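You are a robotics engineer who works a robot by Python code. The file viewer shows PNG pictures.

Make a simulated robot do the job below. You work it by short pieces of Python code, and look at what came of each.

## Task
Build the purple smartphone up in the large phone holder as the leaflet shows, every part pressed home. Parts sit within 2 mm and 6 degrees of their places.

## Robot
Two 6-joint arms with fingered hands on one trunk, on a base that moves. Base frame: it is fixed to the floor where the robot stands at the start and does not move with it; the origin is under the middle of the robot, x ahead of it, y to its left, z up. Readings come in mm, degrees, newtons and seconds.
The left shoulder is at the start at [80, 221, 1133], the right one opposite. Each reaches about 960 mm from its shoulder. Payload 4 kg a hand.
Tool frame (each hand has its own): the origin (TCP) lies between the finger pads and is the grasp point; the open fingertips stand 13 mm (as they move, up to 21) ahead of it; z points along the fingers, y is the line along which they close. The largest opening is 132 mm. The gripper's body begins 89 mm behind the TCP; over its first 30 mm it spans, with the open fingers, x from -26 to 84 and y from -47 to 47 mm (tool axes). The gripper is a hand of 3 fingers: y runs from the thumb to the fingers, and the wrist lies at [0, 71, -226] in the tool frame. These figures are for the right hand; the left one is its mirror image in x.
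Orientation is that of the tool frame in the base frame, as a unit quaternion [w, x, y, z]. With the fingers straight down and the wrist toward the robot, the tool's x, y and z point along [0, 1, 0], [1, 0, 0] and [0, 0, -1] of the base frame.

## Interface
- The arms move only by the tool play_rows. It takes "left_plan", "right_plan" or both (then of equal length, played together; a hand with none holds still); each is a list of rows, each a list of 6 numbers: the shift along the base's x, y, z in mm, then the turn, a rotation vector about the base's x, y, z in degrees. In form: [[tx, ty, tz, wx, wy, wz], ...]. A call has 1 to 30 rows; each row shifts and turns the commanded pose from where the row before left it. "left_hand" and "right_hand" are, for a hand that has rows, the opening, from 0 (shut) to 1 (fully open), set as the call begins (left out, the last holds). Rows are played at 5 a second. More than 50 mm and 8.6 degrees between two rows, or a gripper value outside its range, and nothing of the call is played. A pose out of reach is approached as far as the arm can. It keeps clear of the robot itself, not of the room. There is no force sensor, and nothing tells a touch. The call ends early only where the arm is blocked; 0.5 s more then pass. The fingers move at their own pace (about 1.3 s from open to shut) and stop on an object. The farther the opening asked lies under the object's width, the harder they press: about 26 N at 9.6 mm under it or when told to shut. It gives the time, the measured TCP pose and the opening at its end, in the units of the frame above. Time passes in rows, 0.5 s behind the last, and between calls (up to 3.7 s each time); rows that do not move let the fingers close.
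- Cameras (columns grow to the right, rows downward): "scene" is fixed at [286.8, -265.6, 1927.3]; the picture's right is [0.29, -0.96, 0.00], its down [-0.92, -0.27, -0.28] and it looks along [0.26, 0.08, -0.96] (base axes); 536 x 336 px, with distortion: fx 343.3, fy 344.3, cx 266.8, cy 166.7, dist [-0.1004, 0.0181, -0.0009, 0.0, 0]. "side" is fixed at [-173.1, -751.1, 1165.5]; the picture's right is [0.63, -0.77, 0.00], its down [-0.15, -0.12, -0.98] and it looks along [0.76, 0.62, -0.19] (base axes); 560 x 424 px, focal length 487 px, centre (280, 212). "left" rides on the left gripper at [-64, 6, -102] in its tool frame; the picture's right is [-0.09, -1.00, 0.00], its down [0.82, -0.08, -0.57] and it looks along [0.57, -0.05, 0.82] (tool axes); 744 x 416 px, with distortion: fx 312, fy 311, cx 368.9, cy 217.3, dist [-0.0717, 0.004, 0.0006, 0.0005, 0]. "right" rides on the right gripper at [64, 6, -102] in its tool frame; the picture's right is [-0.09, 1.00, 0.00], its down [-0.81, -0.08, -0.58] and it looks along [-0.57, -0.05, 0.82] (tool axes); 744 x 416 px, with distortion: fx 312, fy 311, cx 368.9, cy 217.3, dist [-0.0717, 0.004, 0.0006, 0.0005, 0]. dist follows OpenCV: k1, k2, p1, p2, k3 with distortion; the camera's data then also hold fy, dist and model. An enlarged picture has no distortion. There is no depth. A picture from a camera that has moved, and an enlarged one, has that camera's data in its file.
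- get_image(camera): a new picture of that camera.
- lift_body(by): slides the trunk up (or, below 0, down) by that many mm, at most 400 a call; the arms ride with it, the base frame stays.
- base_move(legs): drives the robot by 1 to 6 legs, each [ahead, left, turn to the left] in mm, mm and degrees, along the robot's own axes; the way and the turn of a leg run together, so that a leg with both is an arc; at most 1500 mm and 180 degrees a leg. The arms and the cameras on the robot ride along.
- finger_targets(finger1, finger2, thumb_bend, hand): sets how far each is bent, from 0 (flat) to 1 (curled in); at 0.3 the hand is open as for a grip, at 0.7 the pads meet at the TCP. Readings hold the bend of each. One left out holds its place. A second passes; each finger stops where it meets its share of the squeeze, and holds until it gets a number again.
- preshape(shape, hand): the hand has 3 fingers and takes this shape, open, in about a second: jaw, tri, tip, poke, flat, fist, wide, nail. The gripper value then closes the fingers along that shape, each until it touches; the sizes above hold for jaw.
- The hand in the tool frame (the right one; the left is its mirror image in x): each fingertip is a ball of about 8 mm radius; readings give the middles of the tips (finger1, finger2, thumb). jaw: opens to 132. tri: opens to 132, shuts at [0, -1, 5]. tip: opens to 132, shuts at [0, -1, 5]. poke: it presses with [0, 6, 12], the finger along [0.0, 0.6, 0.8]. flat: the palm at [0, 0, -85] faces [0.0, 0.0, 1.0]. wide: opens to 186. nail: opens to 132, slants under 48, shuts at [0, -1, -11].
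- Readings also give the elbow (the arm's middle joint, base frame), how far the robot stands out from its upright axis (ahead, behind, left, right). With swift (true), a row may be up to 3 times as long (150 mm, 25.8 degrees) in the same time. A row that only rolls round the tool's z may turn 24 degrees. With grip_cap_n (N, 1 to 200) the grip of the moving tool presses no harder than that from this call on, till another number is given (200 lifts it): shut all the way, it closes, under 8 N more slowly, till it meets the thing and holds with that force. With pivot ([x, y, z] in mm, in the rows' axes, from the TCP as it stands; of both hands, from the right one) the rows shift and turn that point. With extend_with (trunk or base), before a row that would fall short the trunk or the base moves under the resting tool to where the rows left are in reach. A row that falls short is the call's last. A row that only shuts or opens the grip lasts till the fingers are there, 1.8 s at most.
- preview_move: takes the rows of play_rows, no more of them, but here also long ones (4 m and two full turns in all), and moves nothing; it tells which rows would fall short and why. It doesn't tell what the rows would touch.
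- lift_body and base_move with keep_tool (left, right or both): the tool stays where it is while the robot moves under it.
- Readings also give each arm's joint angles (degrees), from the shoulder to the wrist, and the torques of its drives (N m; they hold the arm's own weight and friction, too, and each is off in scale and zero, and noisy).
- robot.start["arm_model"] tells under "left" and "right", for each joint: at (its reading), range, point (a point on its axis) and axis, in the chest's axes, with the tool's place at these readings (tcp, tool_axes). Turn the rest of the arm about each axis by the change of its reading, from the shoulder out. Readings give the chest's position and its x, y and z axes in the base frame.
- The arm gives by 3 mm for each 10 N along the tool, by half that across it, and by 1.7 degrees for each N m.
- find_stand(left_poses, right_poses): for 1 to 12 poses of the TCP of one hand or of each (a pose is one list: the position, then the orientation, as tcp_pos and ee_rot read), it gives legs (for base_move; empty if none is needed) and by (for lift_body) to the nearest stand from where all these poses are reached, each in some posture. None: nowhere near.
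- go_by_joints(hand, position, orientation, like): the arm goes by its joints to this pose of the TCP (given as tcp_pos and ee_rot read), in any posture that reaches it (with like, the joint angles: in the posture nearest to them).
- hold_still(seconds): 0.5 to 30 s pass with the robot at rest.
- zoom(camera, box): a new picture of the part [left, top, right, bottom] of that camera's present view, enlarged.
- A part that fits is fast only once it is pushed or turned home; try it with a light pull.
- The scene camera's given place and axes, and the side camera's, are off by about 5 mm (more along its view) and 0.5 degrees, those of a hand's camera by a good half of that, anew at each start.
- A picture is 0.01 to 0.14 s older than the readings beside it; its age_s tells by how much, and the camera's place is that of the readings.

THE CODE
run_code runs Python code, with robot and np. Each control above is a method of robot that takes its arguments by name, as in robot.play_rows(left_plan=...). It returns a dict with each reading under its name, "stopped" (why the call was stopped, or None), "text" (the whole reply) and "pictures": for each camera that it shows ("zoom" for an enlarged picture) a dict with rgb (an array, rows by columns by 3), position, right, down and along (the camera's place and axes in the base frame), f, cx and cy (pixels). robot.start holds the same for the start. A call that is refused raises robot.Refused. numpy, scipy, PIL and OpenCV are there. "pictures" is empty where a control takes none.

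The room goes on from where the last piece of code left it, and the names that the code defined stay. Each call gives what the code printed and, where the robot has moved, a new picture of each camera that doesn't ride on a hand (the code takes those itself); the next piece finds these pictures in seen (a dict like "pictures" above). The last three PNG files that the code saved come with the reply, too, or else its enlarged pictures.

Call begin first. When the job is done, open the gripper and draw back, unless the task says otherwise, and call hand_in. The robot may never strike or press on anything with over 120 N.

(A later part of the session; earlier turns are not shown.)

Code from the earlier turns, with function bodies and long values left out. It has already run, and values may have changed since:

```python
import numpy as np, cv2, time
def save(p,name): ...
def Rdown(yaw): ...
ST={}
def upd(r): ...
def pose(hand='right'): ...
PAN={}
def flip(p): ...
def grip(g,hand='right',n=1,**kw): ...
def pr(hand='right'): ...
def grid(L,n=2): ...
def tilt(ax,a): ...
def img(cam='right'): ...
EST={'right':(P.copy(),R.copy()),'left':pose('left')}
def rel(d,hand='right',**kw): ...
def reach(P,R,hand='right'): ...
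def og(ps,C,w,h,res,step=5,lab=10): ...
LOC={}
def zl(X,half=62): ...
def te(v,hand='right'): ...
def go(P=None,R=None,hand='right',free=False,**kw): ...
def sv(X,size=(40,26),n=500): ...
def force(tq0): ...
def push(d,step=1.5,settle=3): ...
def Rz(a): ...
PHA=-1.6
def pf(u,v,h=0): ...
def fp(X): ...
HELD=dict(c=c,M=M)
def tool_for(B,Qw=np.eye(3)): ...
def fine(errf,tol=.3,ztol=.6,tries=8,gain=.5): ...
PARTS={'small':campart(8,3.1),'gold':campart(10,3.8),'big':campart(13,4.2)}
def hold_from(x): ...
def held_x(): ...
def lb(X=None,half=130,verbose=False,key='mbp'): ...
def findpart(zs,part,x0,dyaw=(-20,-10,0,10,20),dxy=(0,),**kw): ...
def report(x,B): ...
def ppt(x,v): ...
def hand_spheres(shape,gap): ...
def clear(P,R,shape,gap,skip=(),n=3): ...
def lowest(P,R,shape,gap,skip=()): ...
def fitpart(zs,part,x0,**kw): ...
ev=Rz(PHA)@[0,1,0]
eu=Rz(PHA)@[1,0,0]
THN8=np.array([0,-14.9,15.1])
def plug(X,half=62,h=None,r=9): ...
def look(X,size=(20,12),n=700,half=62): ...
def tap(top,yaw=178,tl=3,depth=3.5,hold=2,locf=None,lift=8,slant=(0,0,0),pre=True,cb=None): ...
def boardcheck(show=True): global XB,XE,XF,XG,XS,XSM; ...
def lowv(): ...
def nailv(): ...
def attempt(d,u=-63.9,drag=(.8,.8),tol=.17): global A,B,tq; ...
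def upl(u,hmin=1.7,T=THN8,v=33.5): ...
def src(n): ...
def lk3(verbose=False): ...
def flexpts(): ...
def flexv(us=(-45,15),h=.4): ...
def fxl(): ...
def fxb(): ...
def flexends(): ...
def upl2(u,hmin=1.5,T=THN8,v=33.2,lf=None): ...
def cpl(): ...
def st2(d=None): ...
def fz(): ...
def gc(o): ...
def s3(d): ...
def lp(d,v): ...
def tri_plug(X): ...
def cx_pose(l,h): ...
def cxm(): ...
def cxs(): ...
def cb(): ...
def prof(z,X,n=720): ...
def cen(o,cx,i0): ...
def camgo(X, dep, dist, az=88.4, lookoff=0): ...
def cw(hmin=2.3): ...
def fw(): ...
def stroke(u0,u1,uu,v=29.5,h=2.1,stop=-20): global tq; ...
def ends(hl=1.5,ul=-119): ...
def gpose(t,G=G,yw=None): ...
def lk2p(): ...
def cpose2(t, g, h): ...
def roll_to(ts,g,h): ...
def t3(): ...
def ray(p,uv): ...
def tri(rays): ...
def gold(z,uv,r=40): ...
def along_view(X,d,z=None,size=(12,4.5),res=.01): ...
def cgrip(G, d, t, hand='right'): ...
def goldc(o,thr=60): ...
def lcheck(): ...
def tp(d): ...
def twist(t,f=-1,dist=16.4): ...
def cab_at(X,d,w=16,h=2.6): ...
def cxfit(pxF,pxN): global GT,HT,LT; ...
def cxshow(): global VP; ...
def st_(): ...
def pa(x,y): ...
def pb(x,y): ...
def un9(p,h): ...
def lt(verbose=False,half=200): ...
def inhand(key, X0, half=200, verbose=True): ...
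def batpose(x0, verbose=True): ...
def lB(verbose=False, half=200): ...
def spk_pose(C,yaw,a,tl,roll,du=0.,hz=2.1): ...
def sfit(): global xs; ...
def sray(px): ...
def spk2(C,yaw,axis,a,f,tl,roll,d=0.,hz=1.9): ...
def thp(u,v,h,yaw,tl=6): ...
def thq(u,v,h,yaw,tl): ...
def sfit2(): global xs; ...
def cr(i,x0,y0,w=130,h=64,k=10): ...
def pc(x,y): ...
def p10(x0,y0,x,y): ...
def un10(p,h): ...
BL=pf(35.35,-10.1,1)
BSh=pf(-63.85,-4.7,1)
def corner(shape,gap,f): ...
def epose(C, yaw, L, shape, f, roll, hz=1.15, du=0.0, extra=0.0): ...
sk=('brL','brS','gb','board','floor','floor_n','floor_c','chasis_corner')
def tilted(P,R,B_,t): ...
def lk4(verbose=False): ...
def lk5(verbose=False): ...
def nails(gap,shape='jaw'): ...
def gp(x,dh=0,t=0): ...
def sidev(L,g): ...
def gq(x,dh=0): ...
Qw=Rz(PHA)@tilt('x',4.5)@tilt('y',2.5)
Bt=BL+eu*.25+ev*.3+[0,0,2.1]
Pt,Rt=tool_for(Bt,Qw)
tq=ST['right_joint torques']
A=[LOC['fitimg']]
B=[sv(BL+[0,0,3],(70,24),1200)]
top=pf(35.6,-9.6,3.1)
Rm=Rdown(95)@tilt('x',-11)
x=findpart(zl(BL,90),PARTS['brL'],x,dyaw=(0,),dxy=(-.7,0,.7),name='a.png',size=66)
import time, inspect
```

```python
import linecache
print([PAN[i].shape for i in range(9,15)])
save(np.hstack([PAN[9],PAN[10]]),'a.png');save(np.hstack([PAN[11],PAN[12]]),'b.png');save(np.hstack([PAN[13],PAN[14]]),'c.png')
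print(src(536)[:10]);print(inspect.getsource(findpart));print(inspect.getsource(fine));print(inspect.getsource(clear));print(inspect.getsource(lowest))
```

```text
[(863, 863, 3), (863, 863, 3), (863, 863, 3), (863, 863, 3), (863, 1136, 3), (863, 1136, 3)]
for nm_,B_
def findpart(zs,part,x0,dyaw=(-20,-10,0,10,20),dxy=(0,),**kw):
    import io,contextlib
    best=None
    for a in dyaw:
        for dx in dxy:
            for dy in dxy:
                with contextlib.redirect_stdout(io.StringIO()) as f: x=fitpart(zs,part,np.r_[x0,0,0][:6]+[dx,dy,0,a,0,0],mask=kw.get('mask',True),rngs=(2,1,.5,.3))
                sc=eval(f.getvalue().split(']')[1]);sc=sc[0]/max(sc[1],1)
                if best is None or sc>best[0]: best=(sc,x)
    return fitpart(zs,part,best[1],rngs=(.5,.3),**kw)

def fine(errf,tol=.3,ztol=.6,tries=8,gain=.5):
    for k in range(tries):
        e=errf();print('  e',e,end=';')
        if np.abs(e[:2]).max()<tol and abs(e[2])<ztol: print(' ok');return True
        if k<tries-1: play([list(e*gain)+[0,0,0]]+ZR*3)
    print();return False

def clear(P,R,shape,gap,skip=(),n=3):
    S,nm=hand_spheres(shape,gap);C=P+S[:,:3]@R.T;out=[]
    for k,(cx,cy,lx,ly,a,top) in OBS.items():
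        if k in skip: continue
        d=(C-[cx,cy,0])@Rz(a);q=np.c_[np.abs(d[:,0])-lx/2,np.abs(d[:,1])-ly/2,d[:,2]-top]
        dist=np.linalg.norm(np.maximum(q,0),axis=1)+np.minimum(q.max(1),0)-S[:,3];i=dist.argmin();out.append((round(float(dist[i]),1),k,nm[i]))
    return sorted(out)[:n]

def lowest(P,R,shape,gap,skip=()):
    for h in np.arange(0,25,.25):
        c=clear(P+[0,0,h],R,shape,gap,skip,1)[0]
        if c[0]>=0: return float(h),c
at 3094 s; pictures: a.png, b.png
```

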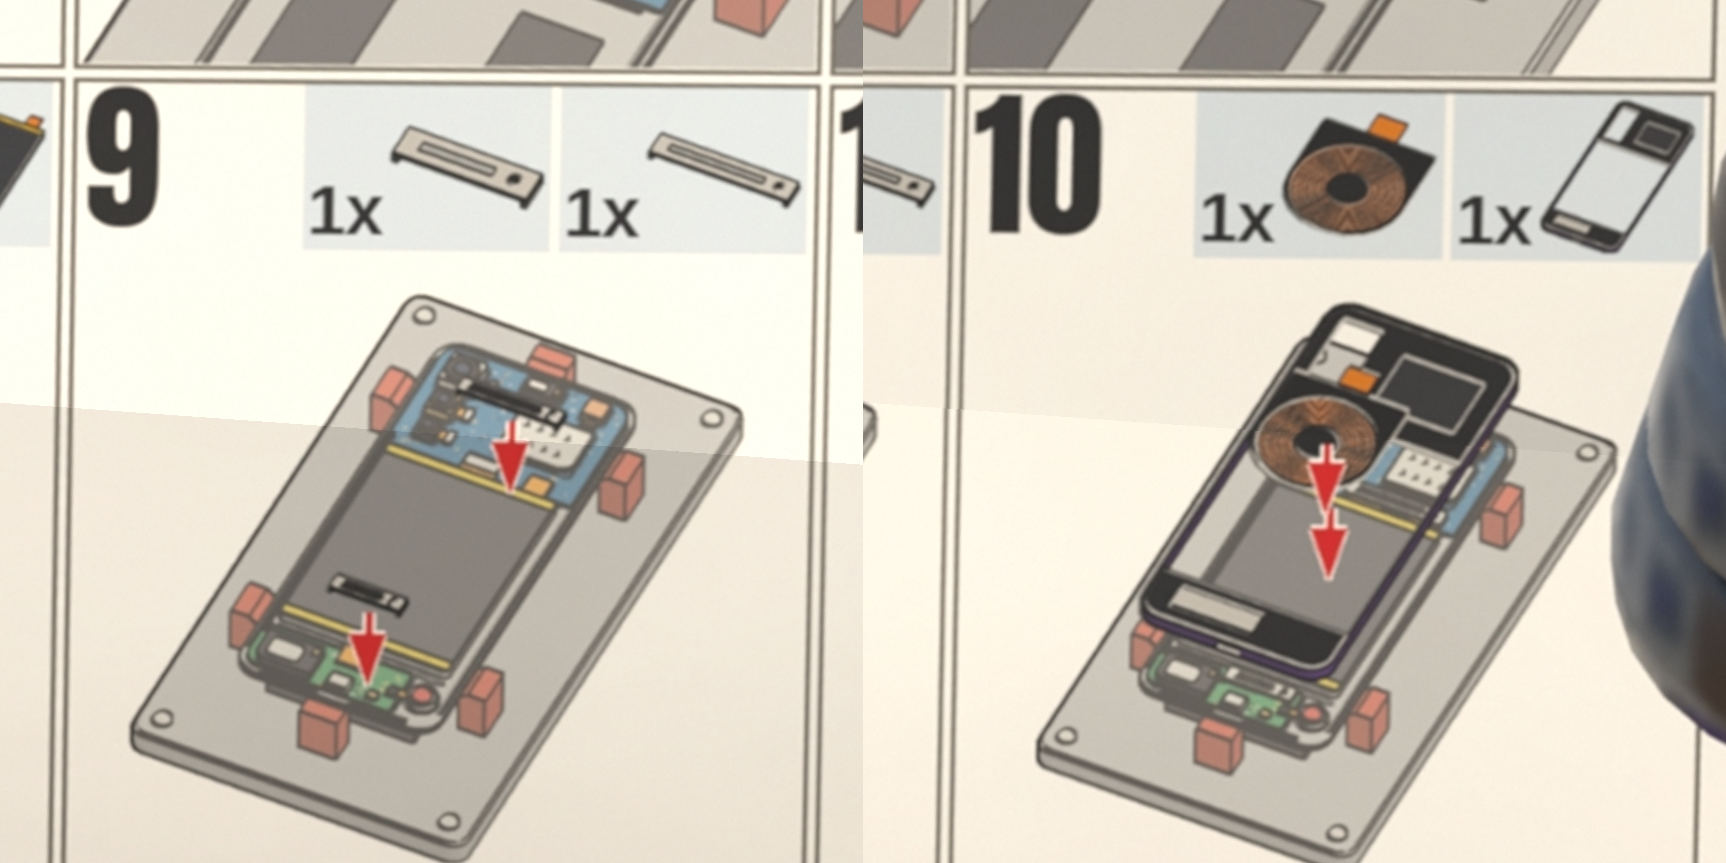

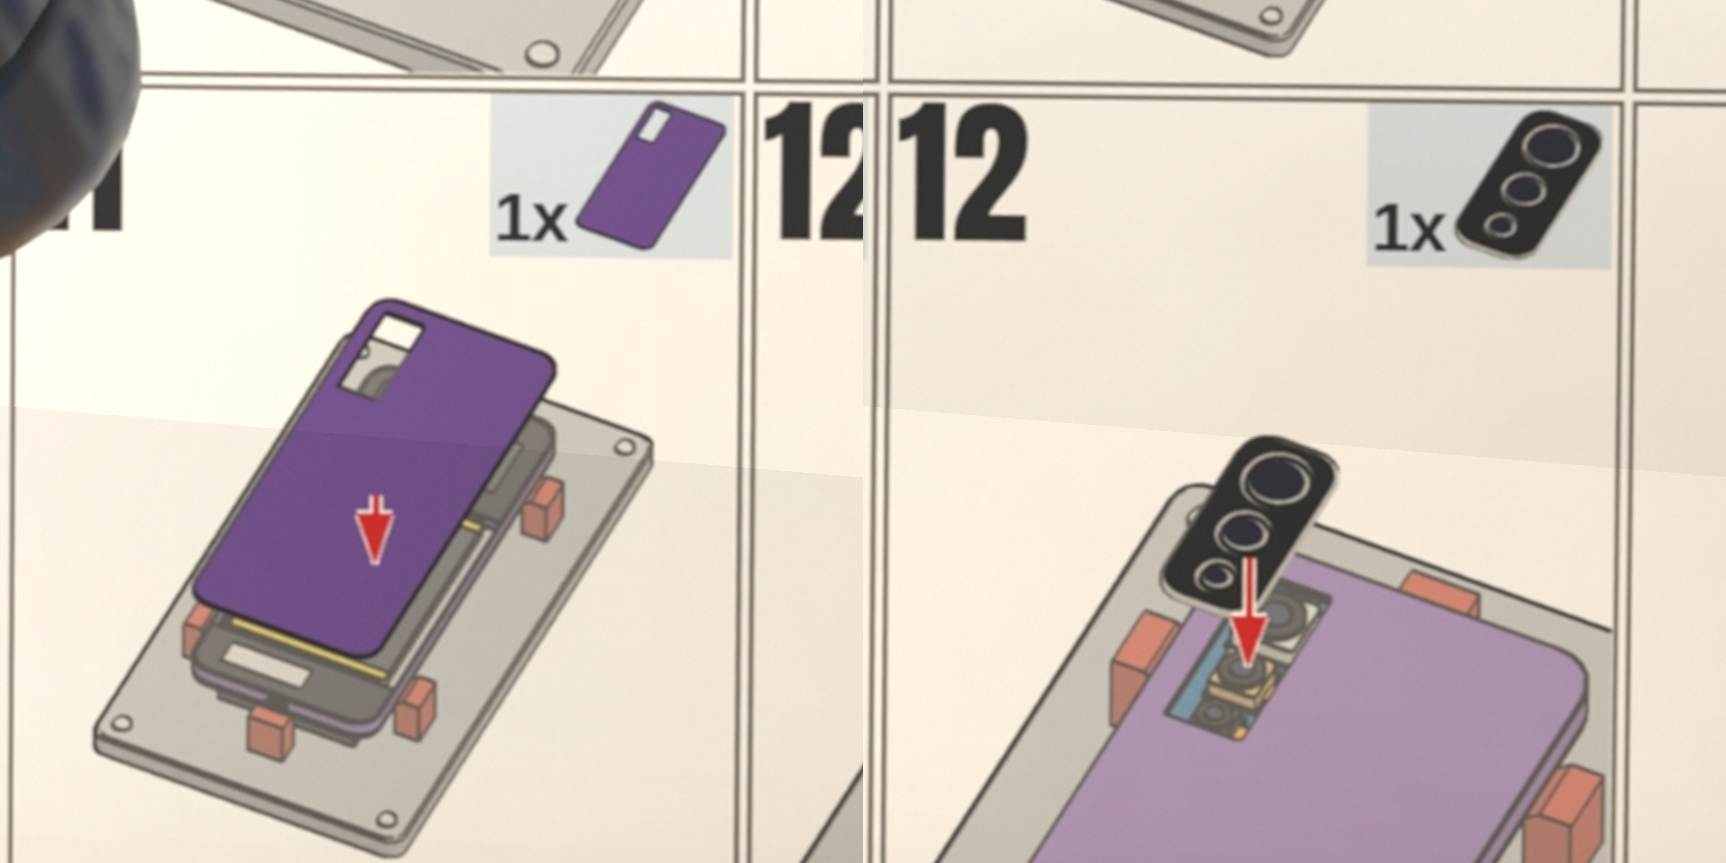

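```python
go(pf(10,-10,70),Rdown(95),step=15,right_hand=.4)
go([610,-500,930],Rdown(90),step=25);upd(robot.preshape(shape='nail',hand='right'));grip(.25,grip_cap_n=3)
go([594,-527,880],Rdown(85),step=12);pr()
lk5(True);lk5(True);print(EST['right'][0],pose()[0])
PARTS['brS']=dict(h=2.1,boxes=[(0,0,6.95,26.3,2.1,2.1,.5,'flr'),(0,2.05,2.0,14.3,2.12,2.12,.3,'fnlr')],circles=[(0,-9.15,1.22,2.12)])
z=zl([595.2,-527.2,854.4],100);save(og([z],[595.2,-527.2,854.4],40,16,.035,1,5),'b.png')
xs=findpart(z,PARTS['brS'],[595.2,-527.2,852.25,-1.6],dyaw=(0,),dxy=(-1,0,1),mask=False,name='a.png',size=46);print(xs)
save(flip(LOC['p']),'c.png')
for f,ex_,du in ((-1,5,-1),(-1,9,0),(-1,0,-2),(-1,3.5,-1),(1,-9,0),(1,-5,-1)):
    for roll in (2,5):
      out=[]
      for t in (0,4,6):
        P,R,g=epose(BSh,PHA,26.3,'nail',f,roll,1.3,du,ex_);P,R=tilted(P,R,BSh,t);l=lowest(P,R,'nail',g+4,sk);l0=lowest(P,R,'nail',g,sk);l=max(l,l0);out.append((t,l[0],*l[1][1:]))
      print(f,ex_,du,roll,g,round(reach(P+[0,0,10],R)[0]),out)
```

```text
[595.5, -528.2, 879.5] 33.7 nail [0.65, 0.65, 0.48] [[11.5, 24.4, -10.6], [-11.4, 24.5, -11.1], [-0.2, -26.1, -12.1]]
loc_edges [ 0.9  -0.72 -0.16 -0.    0.01 -0.  ] (84, 182, 0.079)
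loc_edges [-0.09 -0.02  0.11  0.    0.01  0.  ] (82, 180, 0.083)
[ 595.23 -528.1   879.79] [ 595.5 -528.2  879.5]
fit [ 595.06 -527.84  852.25   -1.54    0.      0.  ] (103, 117, 0.026)
[ 595.06 -527.84  852.25   -1.54    0.      0.  ]
-1 5 -1 2 17.5 16 [(0, 3.0, 'spk', 'f2n'), (4, 2.0, 'mot', 'thn'), (6, 2.75, 'mot', 'thn')]
-1 5 -1 5 17.5 15 [(0, 3.0, 'spk', 'f2n'), (4, 1.75, 'mot', 'thn'), (6, 2.5, 'mot', 'thn')]
-1 9 0 2 17.5 18 [(0, 3.0, 'spk', 'f2n'), (4, 2.25, 'mot', 'thn'), (6, 3.0, 'mot', 'thn')]
-1 9 0 5 17.5 17 [(0, 3.0, 'spk', 'f2n'), (4, 2.0, 'mot', 'thn'), (6, 2.5, 'mot', 'thn')]
-1 0 -2 2 17.5 14 [(0, 3.0, 'spk', 'f2n'), (4, 2.0, 'mot_c', 'thn'), (6, 2.5, 'mot_c', 'thn')]
-1 0 -2 5 17.5 13 [(0, 3.0, 'bat', 'f2n'), (4, 1.75, 'spk', 'f2n'), (6, 2.25, 'mot_c', 'thn')]
-1 3.5 -1 2 17.5 15 [(0, 3.0, 'spk', 'f2n'), (4, 2.0, 'mot', 'thn'), (6, 2.5, 'mot', 'thn')]
-1 3.5 -1 5 17.5 15 [(0, 3.0, 'bat', 'f2n'), (4, 1.75, 'mot', 'thn'), (6, 2.25, 'mot', 'thn')]
1 -9 0 2 17.5 4 [(0, 3.25, 'spk', 'f1n'), (4, 2.0, 'bat', 'f2n'), (6, 2.0, 'mot', 'thn')]
1 -9 0 5 17.5 5 [(0, 3.5, 'spk', 'f1n'), (4, 2.25, 'spk', 'f1n'), (6, 2.0, 'mot', 'thn')]
1 -5 -1 2 17.5 5 [(0, 3.25, 'spk', 'f1n'), (4, 2.0, 'spk', 'f1n'), (6, 2.0, 'mot', 'thn')]
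1 -5 -1 5 17.5 6 [(0, 3.5, 'spk', 'f1n'), (4, 2.25, 'spk', 'f1n'), (6, 2.0, 'mot', 'thn')]
at 3105 s; pictures: scene, side, b.png, a.png, c.png
```

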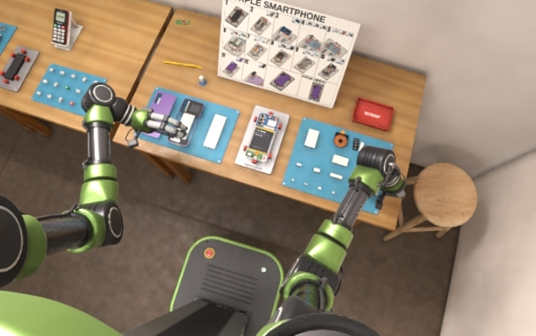

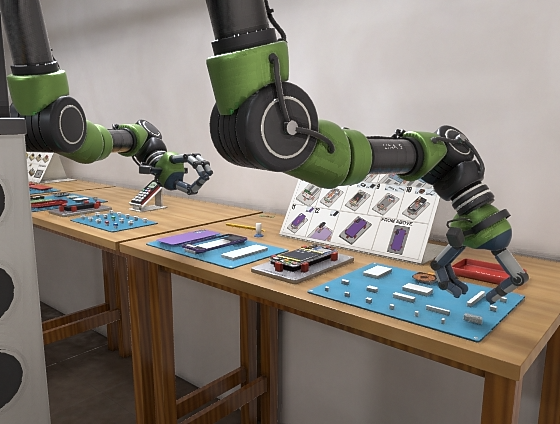

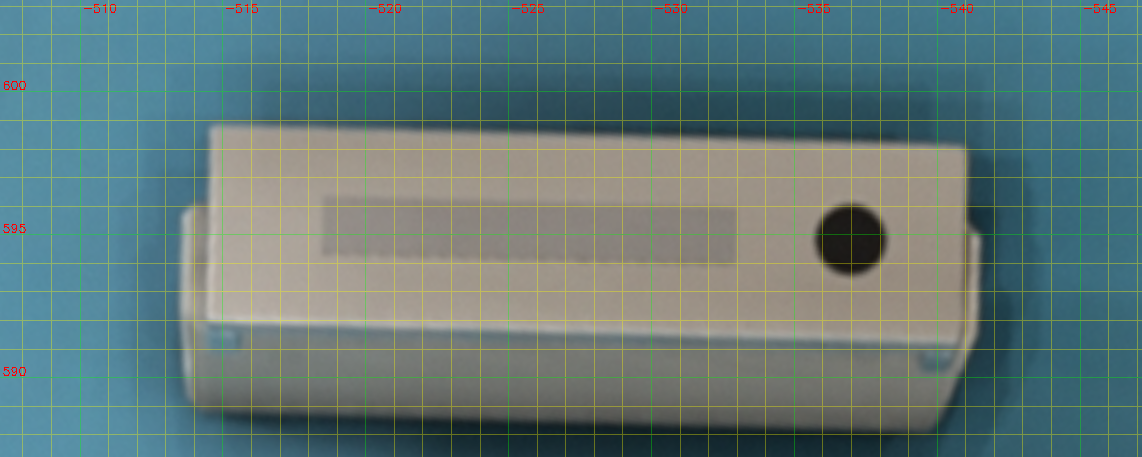

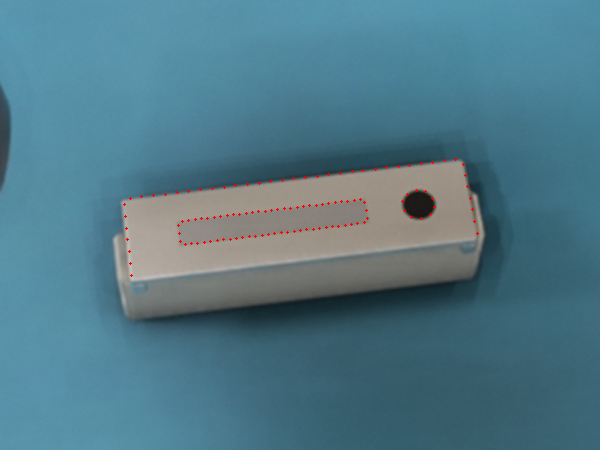

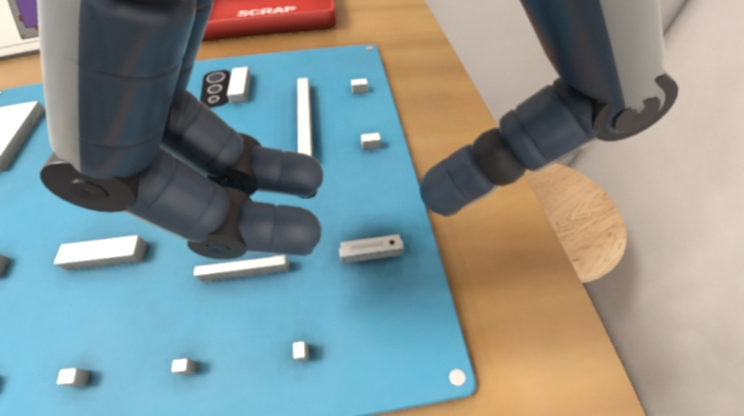

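```python
def gp(x,dh=0,t=0):
    P,R,g=epose(x[:3]+[0,0,dh],x[3],26.3,'nail',-1,4,1.3,-.8,4);P,R=tilted(P,R,x[:3]+[0,0,dh+1.3],t);return P,R,g
Pp,Rp,g0=gp(xs);print(g0,clear(Pp,Rp,'nail',g0+4.5,skip=('brS',)));grip((g0+4)/132,grip_cap_n=3);pr()
go(Pp+[0,0,10],Rp,step=4);lk5(True);xs=findpart(zl(xs[:3],90),PARTS['brS'],xs,dyaw=(0,),dxy=(-.7,0,.7));Pp,Rp,g0=gp(xs)
fine(lambda:(lk5() and Pp+[0,0,1.2]-EST['right'][0]),tol=.35,ztol=.3,gain=.75,tries=6);pr()
xs=findpart(zl(xs[:3],90),PARTS['brS'],xs,dyaw=(0,),dxy=(-.7,0,.7),name='a.png',size=50)
save(sidev(26.3,g0+4),'b.png')
```

```text
17.5 [(1.0, 'brL', 'f2'), (9.7, 'p_front', 'f1'), (32.7, 'p_small', 'f1')]
[595.3, -528.4, 879.7] 22.5 nail [0.69, 0.69, 0.48] [[11.8, 18.6, -11.2], [-12.3, 19.1, -11.1], [0.4, -18.8, -12.5]]
loc_edges [ 2.    0.22 -1.67 -0.   -0.01  0.  ] (119, 190, 0.054)
fit [ 596.06 -527.25  852.25   -1.63    0.      0.  ] (113, 113, 0.034)
  e [-1.18 -0.05 -7.03];  e [ 0.11 -0.57 -2.34];  e [ 0.27 -0.11 -0.6 ];  e [-0.67 -0.1   0.24];  e [ 0.23  0.48 -0.26];  e [ 0.09  0.48 -0.19];
[587.3, -528.3, 855.0] 22.5 nail [0.69, 0.69, 0.48] [[11.8, 18.6, -11.2], [-12.3, 19.1, -11.1], [0.4, -18.8, -12.5]]
fit [ 596.26 -527.27  852.25   -1.58    0.     -0.  ] (105, 105, 0.048)
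at 3113 s; pictures: scene, side, a.png, b.png
```

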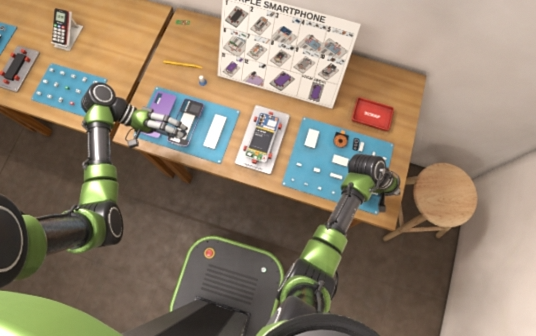

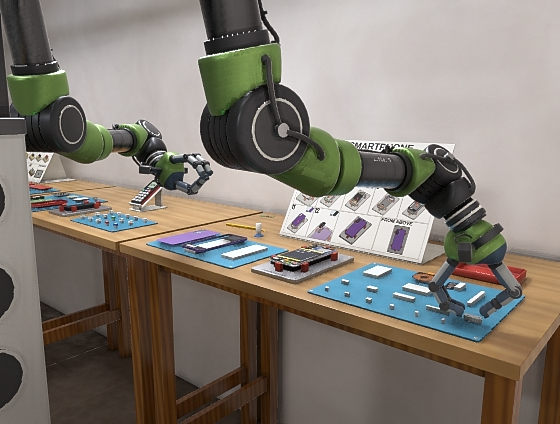

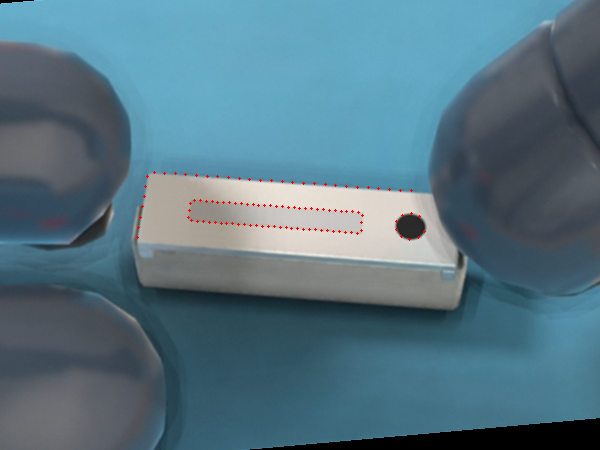

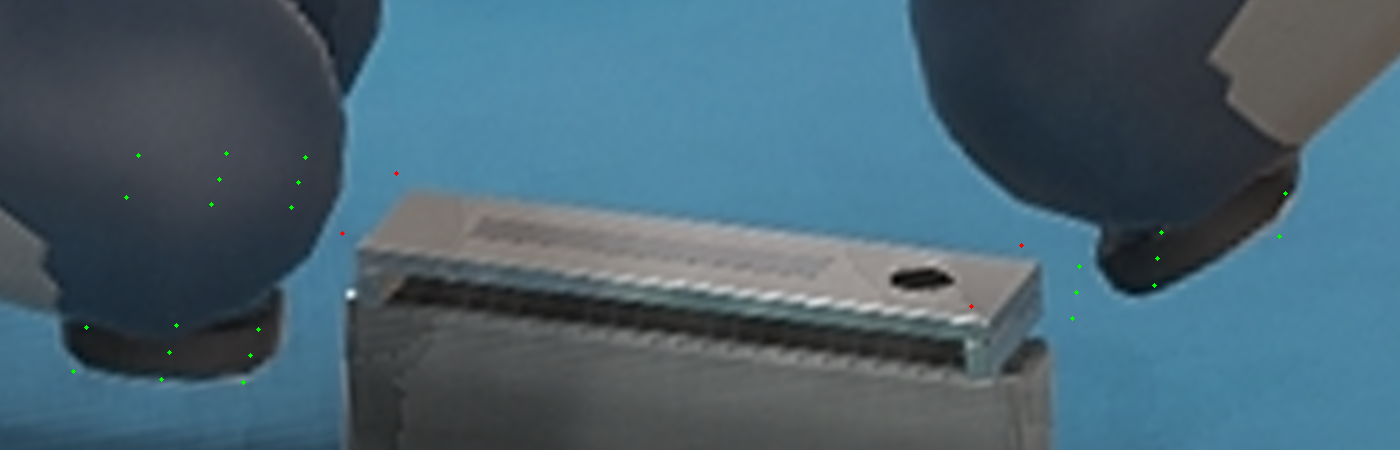

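```python
def gq(x,dh=0):
    P,R,g=gp(x,dh-1.3,1.0);return P+Rz(x[3])@[0,.5,0],R
Pp,Rp=gq(xs);go(Pp+[0,0,1.6],Rp,step=1,astep=1);tq=ST['right_joint torques']
fine(lambda:(lk5() and Pp+[0,0,.2]-EST['right'][0]),tol=.35,ztol=.25,gain=.7,tries=6);pr();print(force(tq))
xs=findpart(zl(xs[:3],90),PARTS['brS'],xs,dyaw=(0,),dxy=(-.7,0,.7),name='a.png',size=50)
save(sidev(26.3,g0+4),'b.png')
```

```text
e [ 0.05 -0.99 -1.16];  e [-0.25  0.3  -0.48];  e [-0.25  0.26 -0.45];  e [ 0.11 -0.37  0.14];  e [ 0.11 -0.33  0.05]; ok
[587.0, -527.4, 851.3] 22.5 nail [0.69, 0.69, 0.48] [[11.8, 18.6, -11.2], [-12.3, 19.1, -11.1], [0.4, -18.8, -12.5]]
-0.15986479180075608
fit [ 596.17 -527.33  852.25   -1.66    0.     -0.  ] (97, 97, 0.04)
at 3117 s; pictures: scene, side, a.png, b.png
```

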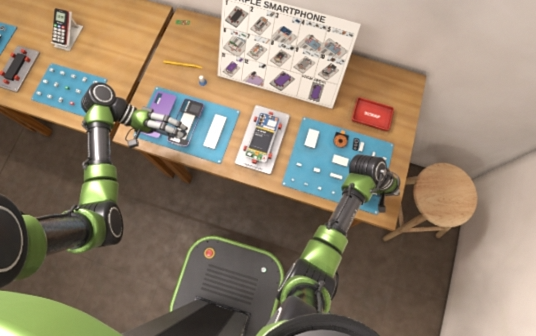

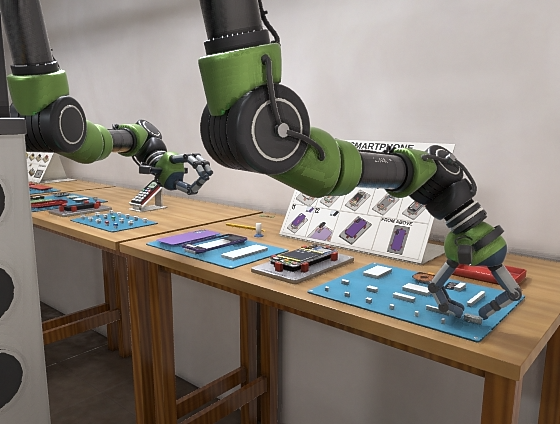

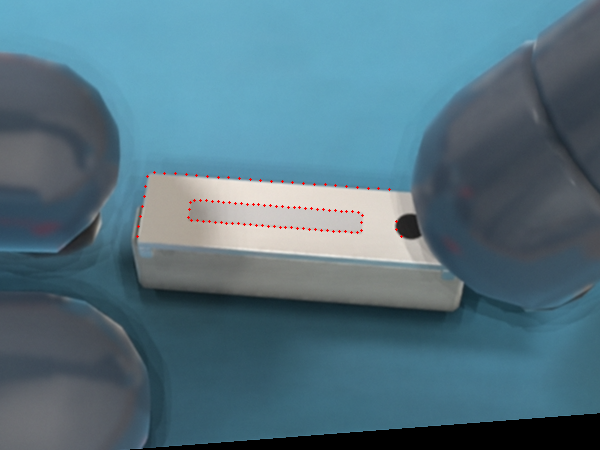

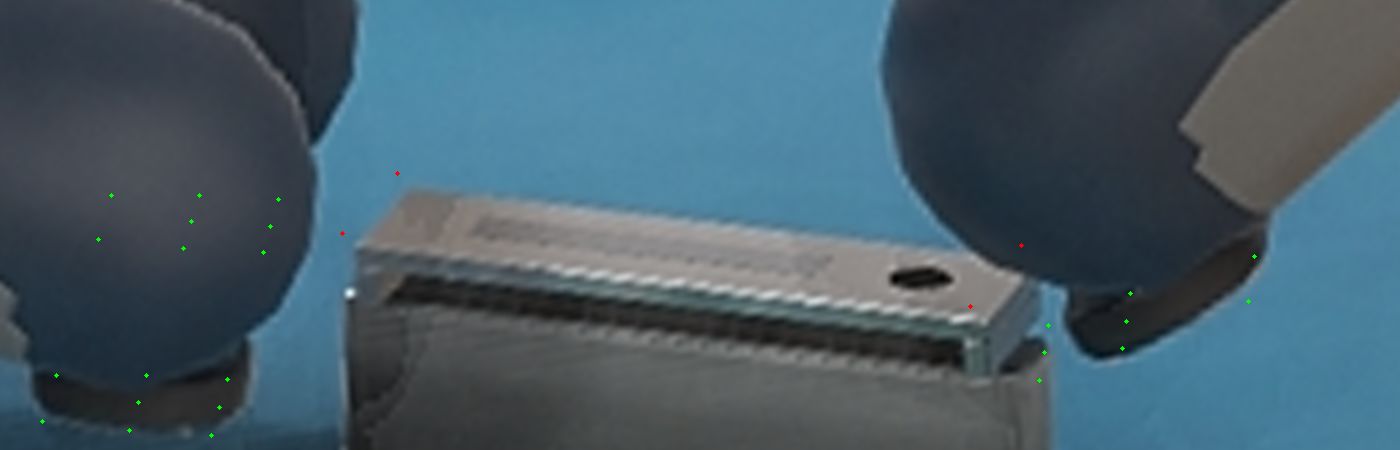

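```python
grip(0.0,grip_cap_n=3,n=1);grip(0.,n=3);pr();lk5();B=[sidev(26.3,17)]
xg=findpart(zl(xs[:3],90),PARTS['brS'],xs,dyaw=(-3,0,3),dxy=(-.7,0,.7),name='',size=50);hold_from(xg);A=[LOC['fitimg']]
if abs(xg[3]-xs[3])<5 and np.abs(xg[:2]-xs[:2]).max()<1.5:
    push([0,0,3],step=1);pr();lk5();B.append(sv(xs[:3]+[0,0,5],(56,18),1400))
    x=fitpart(zl(te(HELD['c']),90),PARTS['brS'],held_x(),prior=(1,1,.3,3,.01,1),name='',size=50,rngs=(.8,.5,.3));print(x-held_x());A.append(LOC['fitimg'])
save(grid(A),'a.png');save(np.vstack(B),'b.png')
```

```text
[587.0, -527.4, 851.3] 0.4 nail [0.76, 0.76, 0.59] [[11.1, 4.3, -11.2], [-13.1, 4.9, -10.8], [-0.1, -7.8, -13.7]]
fit [ 596.72 -526.28  852.25    4.94    0.     -0.  ] (7, 9, 0.003)
in tool [-7.29 -1.07 -2.05]
at 3119 s; pictures: scene, side, a.png, b.png
```

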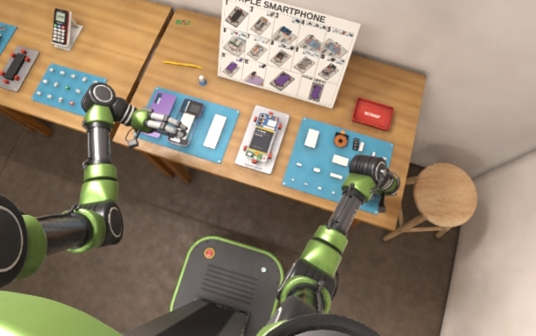

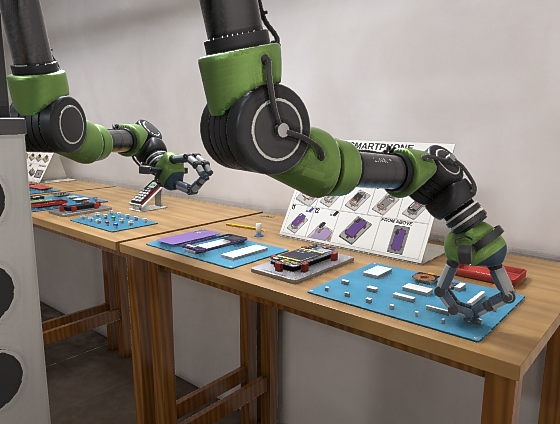

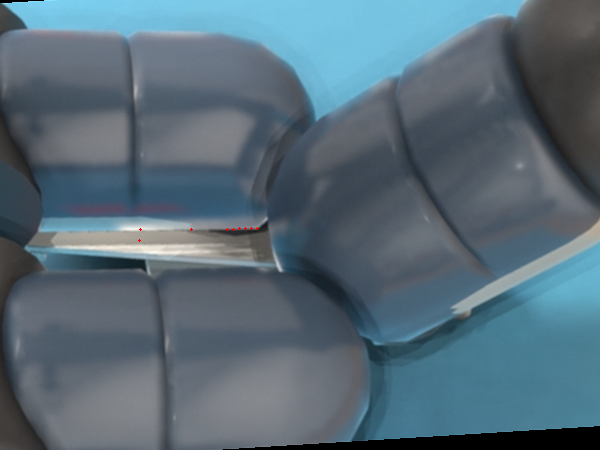

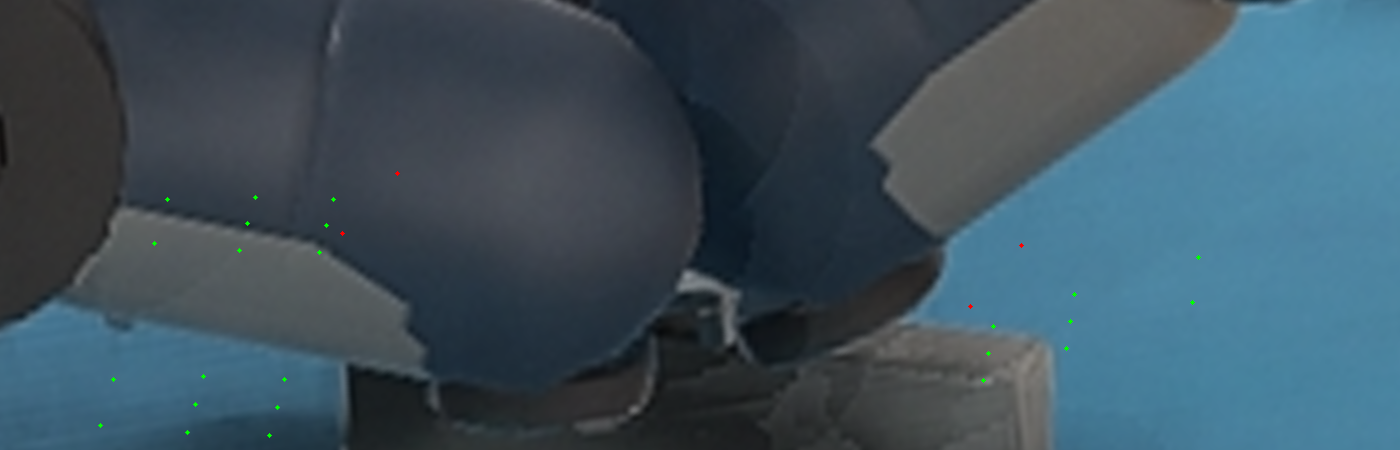

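```python
save(sv(xs[:3]+[0,8,3],(70,36),1400),'b.png');save(flip(img()),'c.png')
save(look(xs[:3]+[0,10,2],(60,36),1200),'a.png')
print(pose(),EST['right'][0])
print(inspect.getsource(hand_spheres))
```

```text
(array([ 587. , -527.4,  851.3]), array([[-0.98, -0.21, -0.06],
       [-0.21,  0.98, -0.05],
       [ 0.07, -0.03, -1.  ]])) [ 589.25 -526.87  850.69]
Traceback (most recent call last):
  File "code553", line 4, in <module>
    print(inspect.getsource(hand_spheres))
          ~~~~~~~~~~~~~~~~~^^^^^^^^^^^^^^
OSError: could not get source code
at 3119 s; pictures: b.png, c.png, a.png
```

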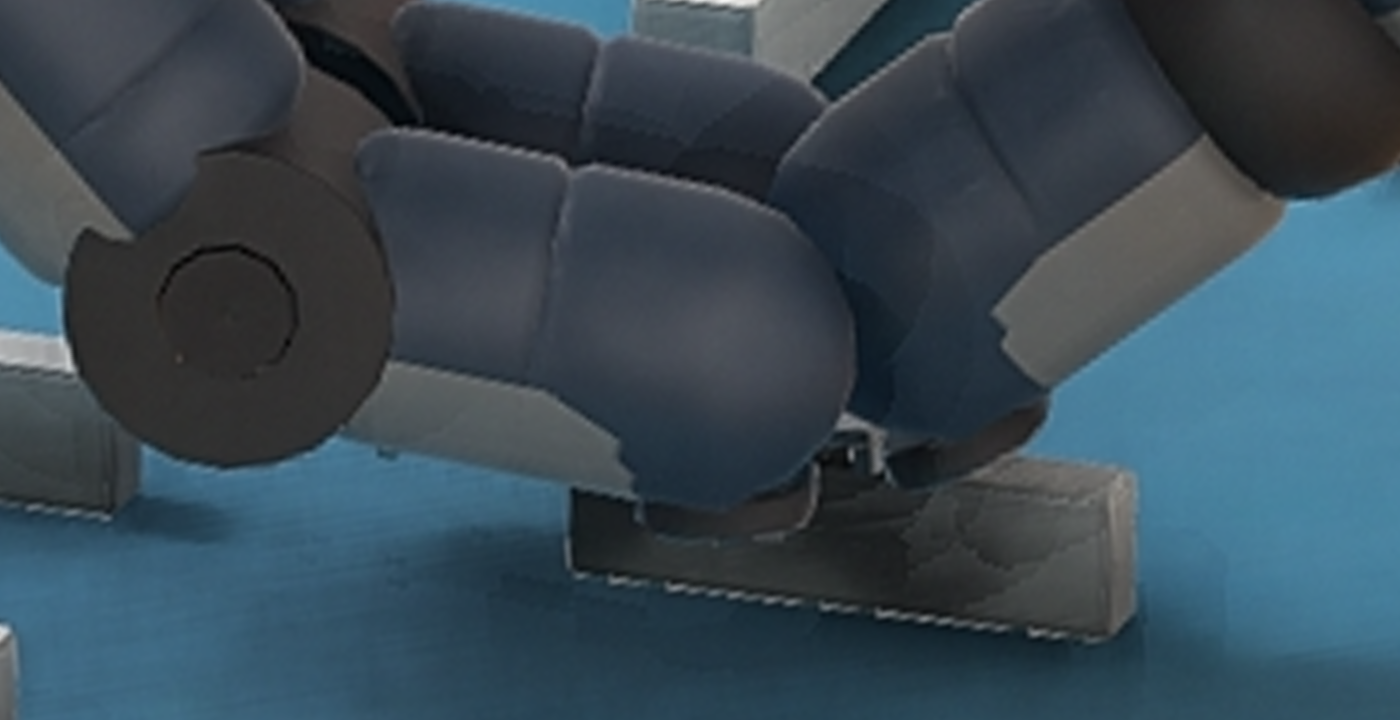

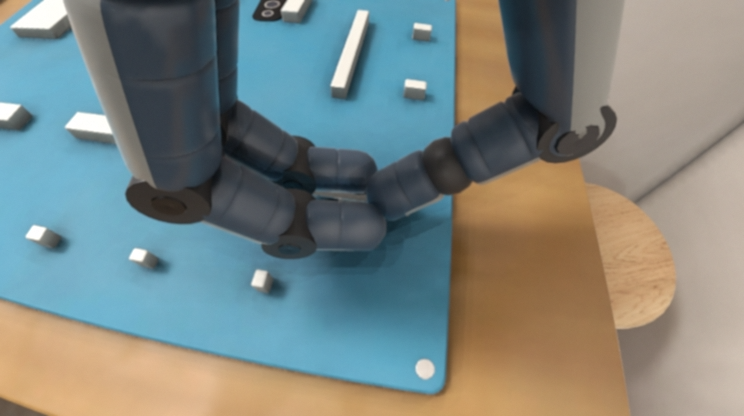

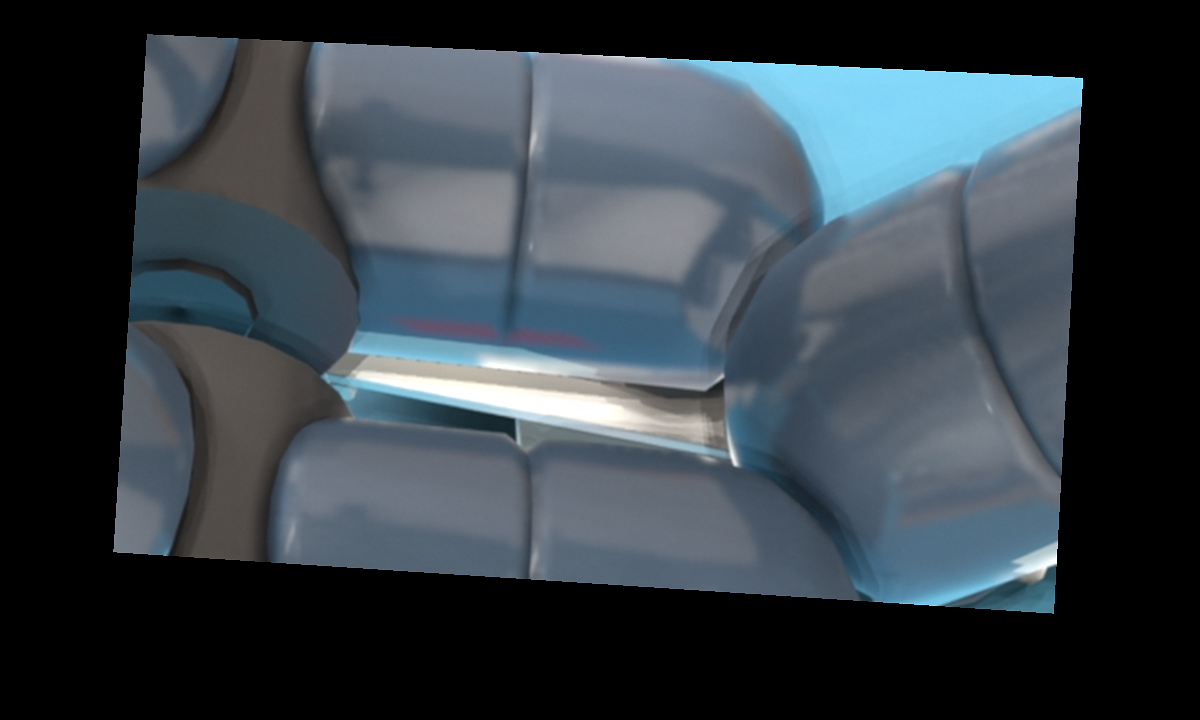

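```python
B=[]
for k in range(3):
    push([0,0,2],step=1);B.append(sv(xs[:3]+[0,8,2],(60,20),1200))
save(np.vstack(B),'b.png');pr()
save(look(xs[:3]+[0,10,2],(60,36),1000),'a.png')
```

```text
[586.6, -527.6, 857.9] 0.4 nail [0.77, 0.77, 0.59] [[11.4, 2.9, -10.8], [-12.2, 4.0, -11.1], [0.0, -6.7, -12.9]]
at 3123 s; pictures: scene, side, b.png, a.png
```

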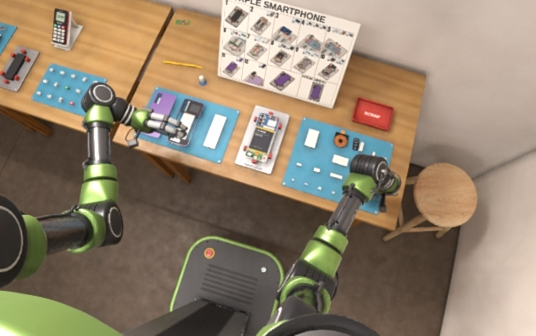

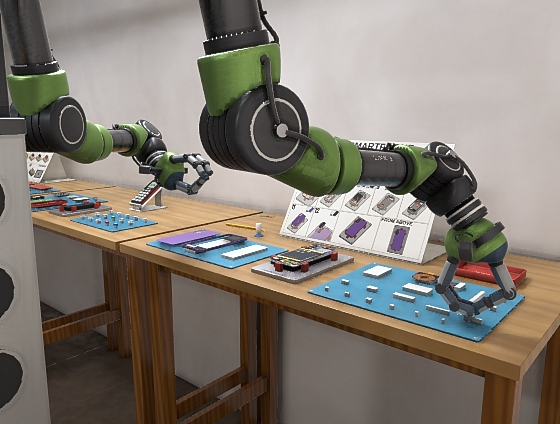

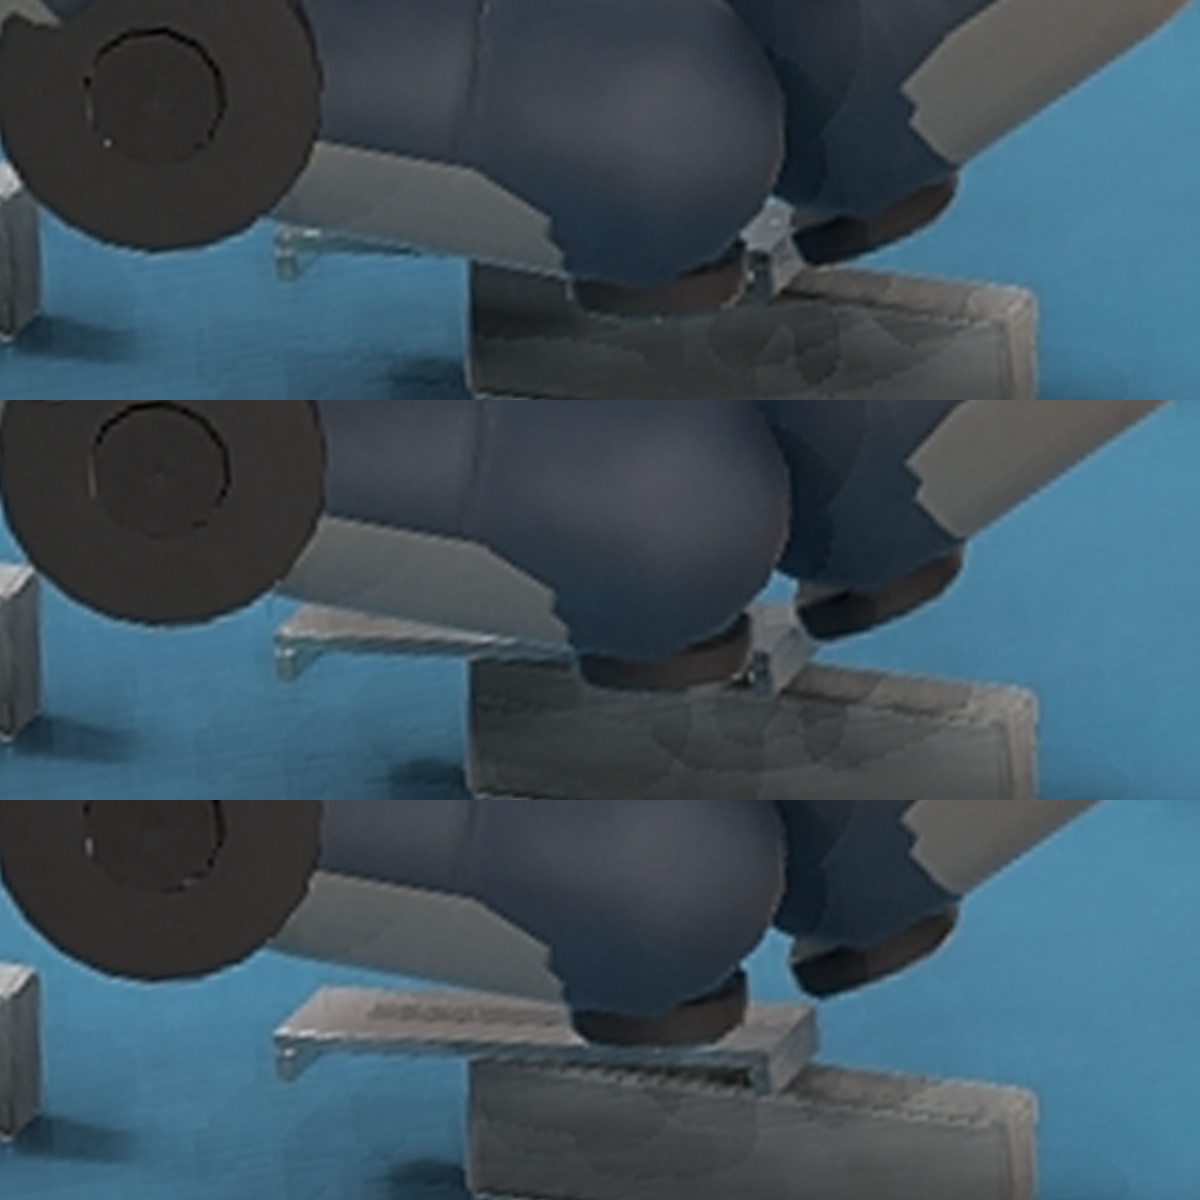

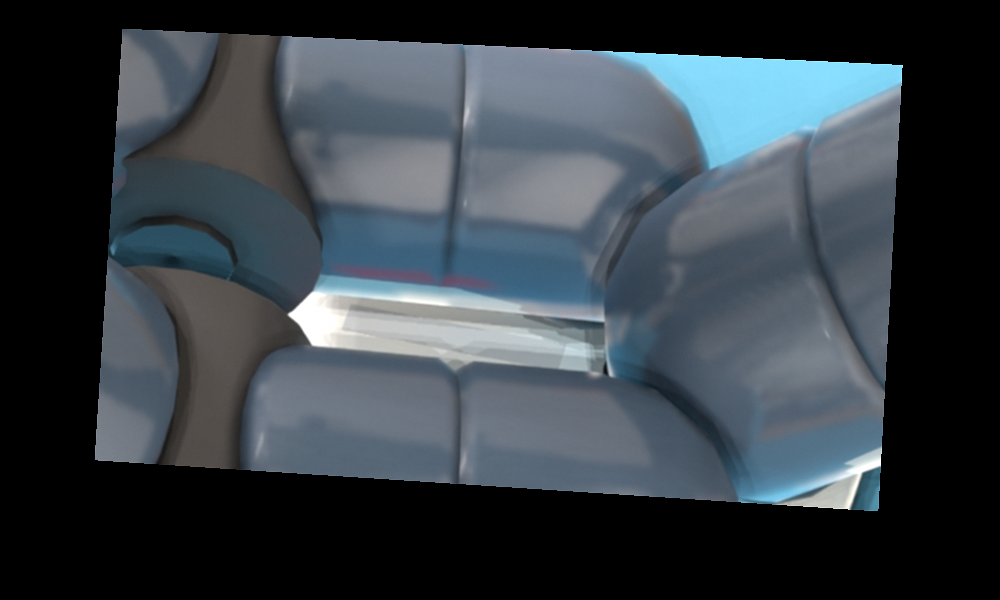

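```python
rel([0,0,8],step=4);grip(25/132,n=2);rel([0,10,0],step=5);pr();lk5(True)
x0=np.array([596.2,-516.9,851.5,-1.6,-3.5,0])
z=zl(x0[:3],100)
x=findpart(z,PARTS['brS'],x0,dyaw=(-3,0,3),dxy=(-1,0,1),name='a.png',size=50);print(x)
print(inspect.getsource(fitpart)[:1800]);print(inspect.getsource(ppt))
save(sv(x0[:3]+[0,0,4],(60,24),1400),'b.png')
S,nm=hand_spheres('nail',21.5);print([(k,list(s.round(1))) for s,k in zip(S,nm) if k in('thn','f2n')])
```

```text
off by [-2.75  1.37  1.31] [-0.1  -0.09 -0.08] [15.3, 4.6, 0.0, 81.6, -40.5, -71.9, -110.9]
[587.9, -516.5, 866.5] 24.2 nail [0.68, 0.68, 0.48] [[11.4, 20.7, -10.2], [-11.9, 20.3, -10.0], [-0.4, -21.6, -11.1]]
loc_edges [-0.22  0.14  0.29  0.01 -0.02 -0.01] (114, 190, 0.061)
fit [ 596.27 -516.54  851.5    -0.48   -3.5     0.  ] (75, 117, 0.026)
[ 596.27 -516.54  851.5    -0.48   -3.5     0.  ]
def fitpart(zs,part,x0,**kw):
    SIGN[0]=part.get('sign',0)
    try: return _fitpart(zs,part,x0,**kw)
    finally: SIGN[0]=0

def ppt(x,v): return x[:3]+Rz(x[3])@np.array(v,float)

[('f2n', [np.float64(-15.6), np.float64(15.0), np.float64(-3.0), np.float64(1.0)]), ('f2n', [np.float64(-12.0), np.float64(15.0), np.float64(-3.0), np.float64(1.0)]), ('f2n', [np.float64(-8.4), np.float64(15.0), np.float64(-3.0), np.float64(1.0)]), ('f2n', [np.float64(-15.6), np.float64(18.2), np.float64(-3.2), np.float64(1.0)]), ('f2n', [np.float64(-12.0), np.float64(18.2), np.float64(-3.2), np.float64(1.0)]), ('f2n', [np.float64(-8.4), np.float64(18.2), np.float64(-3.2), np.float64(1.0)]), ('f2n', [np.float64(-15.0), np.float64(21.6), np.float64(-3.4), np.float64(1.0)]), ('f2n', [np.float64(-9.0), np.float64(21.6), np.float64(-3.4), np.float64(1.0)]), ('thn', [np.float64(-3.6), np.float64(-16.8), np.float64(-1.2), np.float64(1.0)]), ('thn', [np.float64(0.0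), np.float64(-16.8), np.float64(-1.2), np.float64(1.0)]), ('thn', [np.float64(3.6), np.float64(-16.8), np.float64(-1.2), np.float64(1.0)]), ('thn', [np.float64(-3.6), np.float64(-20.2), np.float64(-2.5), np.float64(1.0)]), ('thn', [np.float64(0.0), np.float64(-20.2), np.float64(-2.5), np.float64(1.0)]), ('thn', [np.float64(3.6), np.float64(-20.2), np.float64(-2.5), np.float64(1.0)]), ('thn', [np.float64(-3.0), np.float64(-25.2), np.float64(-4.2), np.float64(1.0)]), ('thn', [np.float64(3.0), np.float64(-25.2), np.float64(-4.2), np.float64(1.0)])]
at 3126 s; pictures: scene, side, a.png, b.png
```

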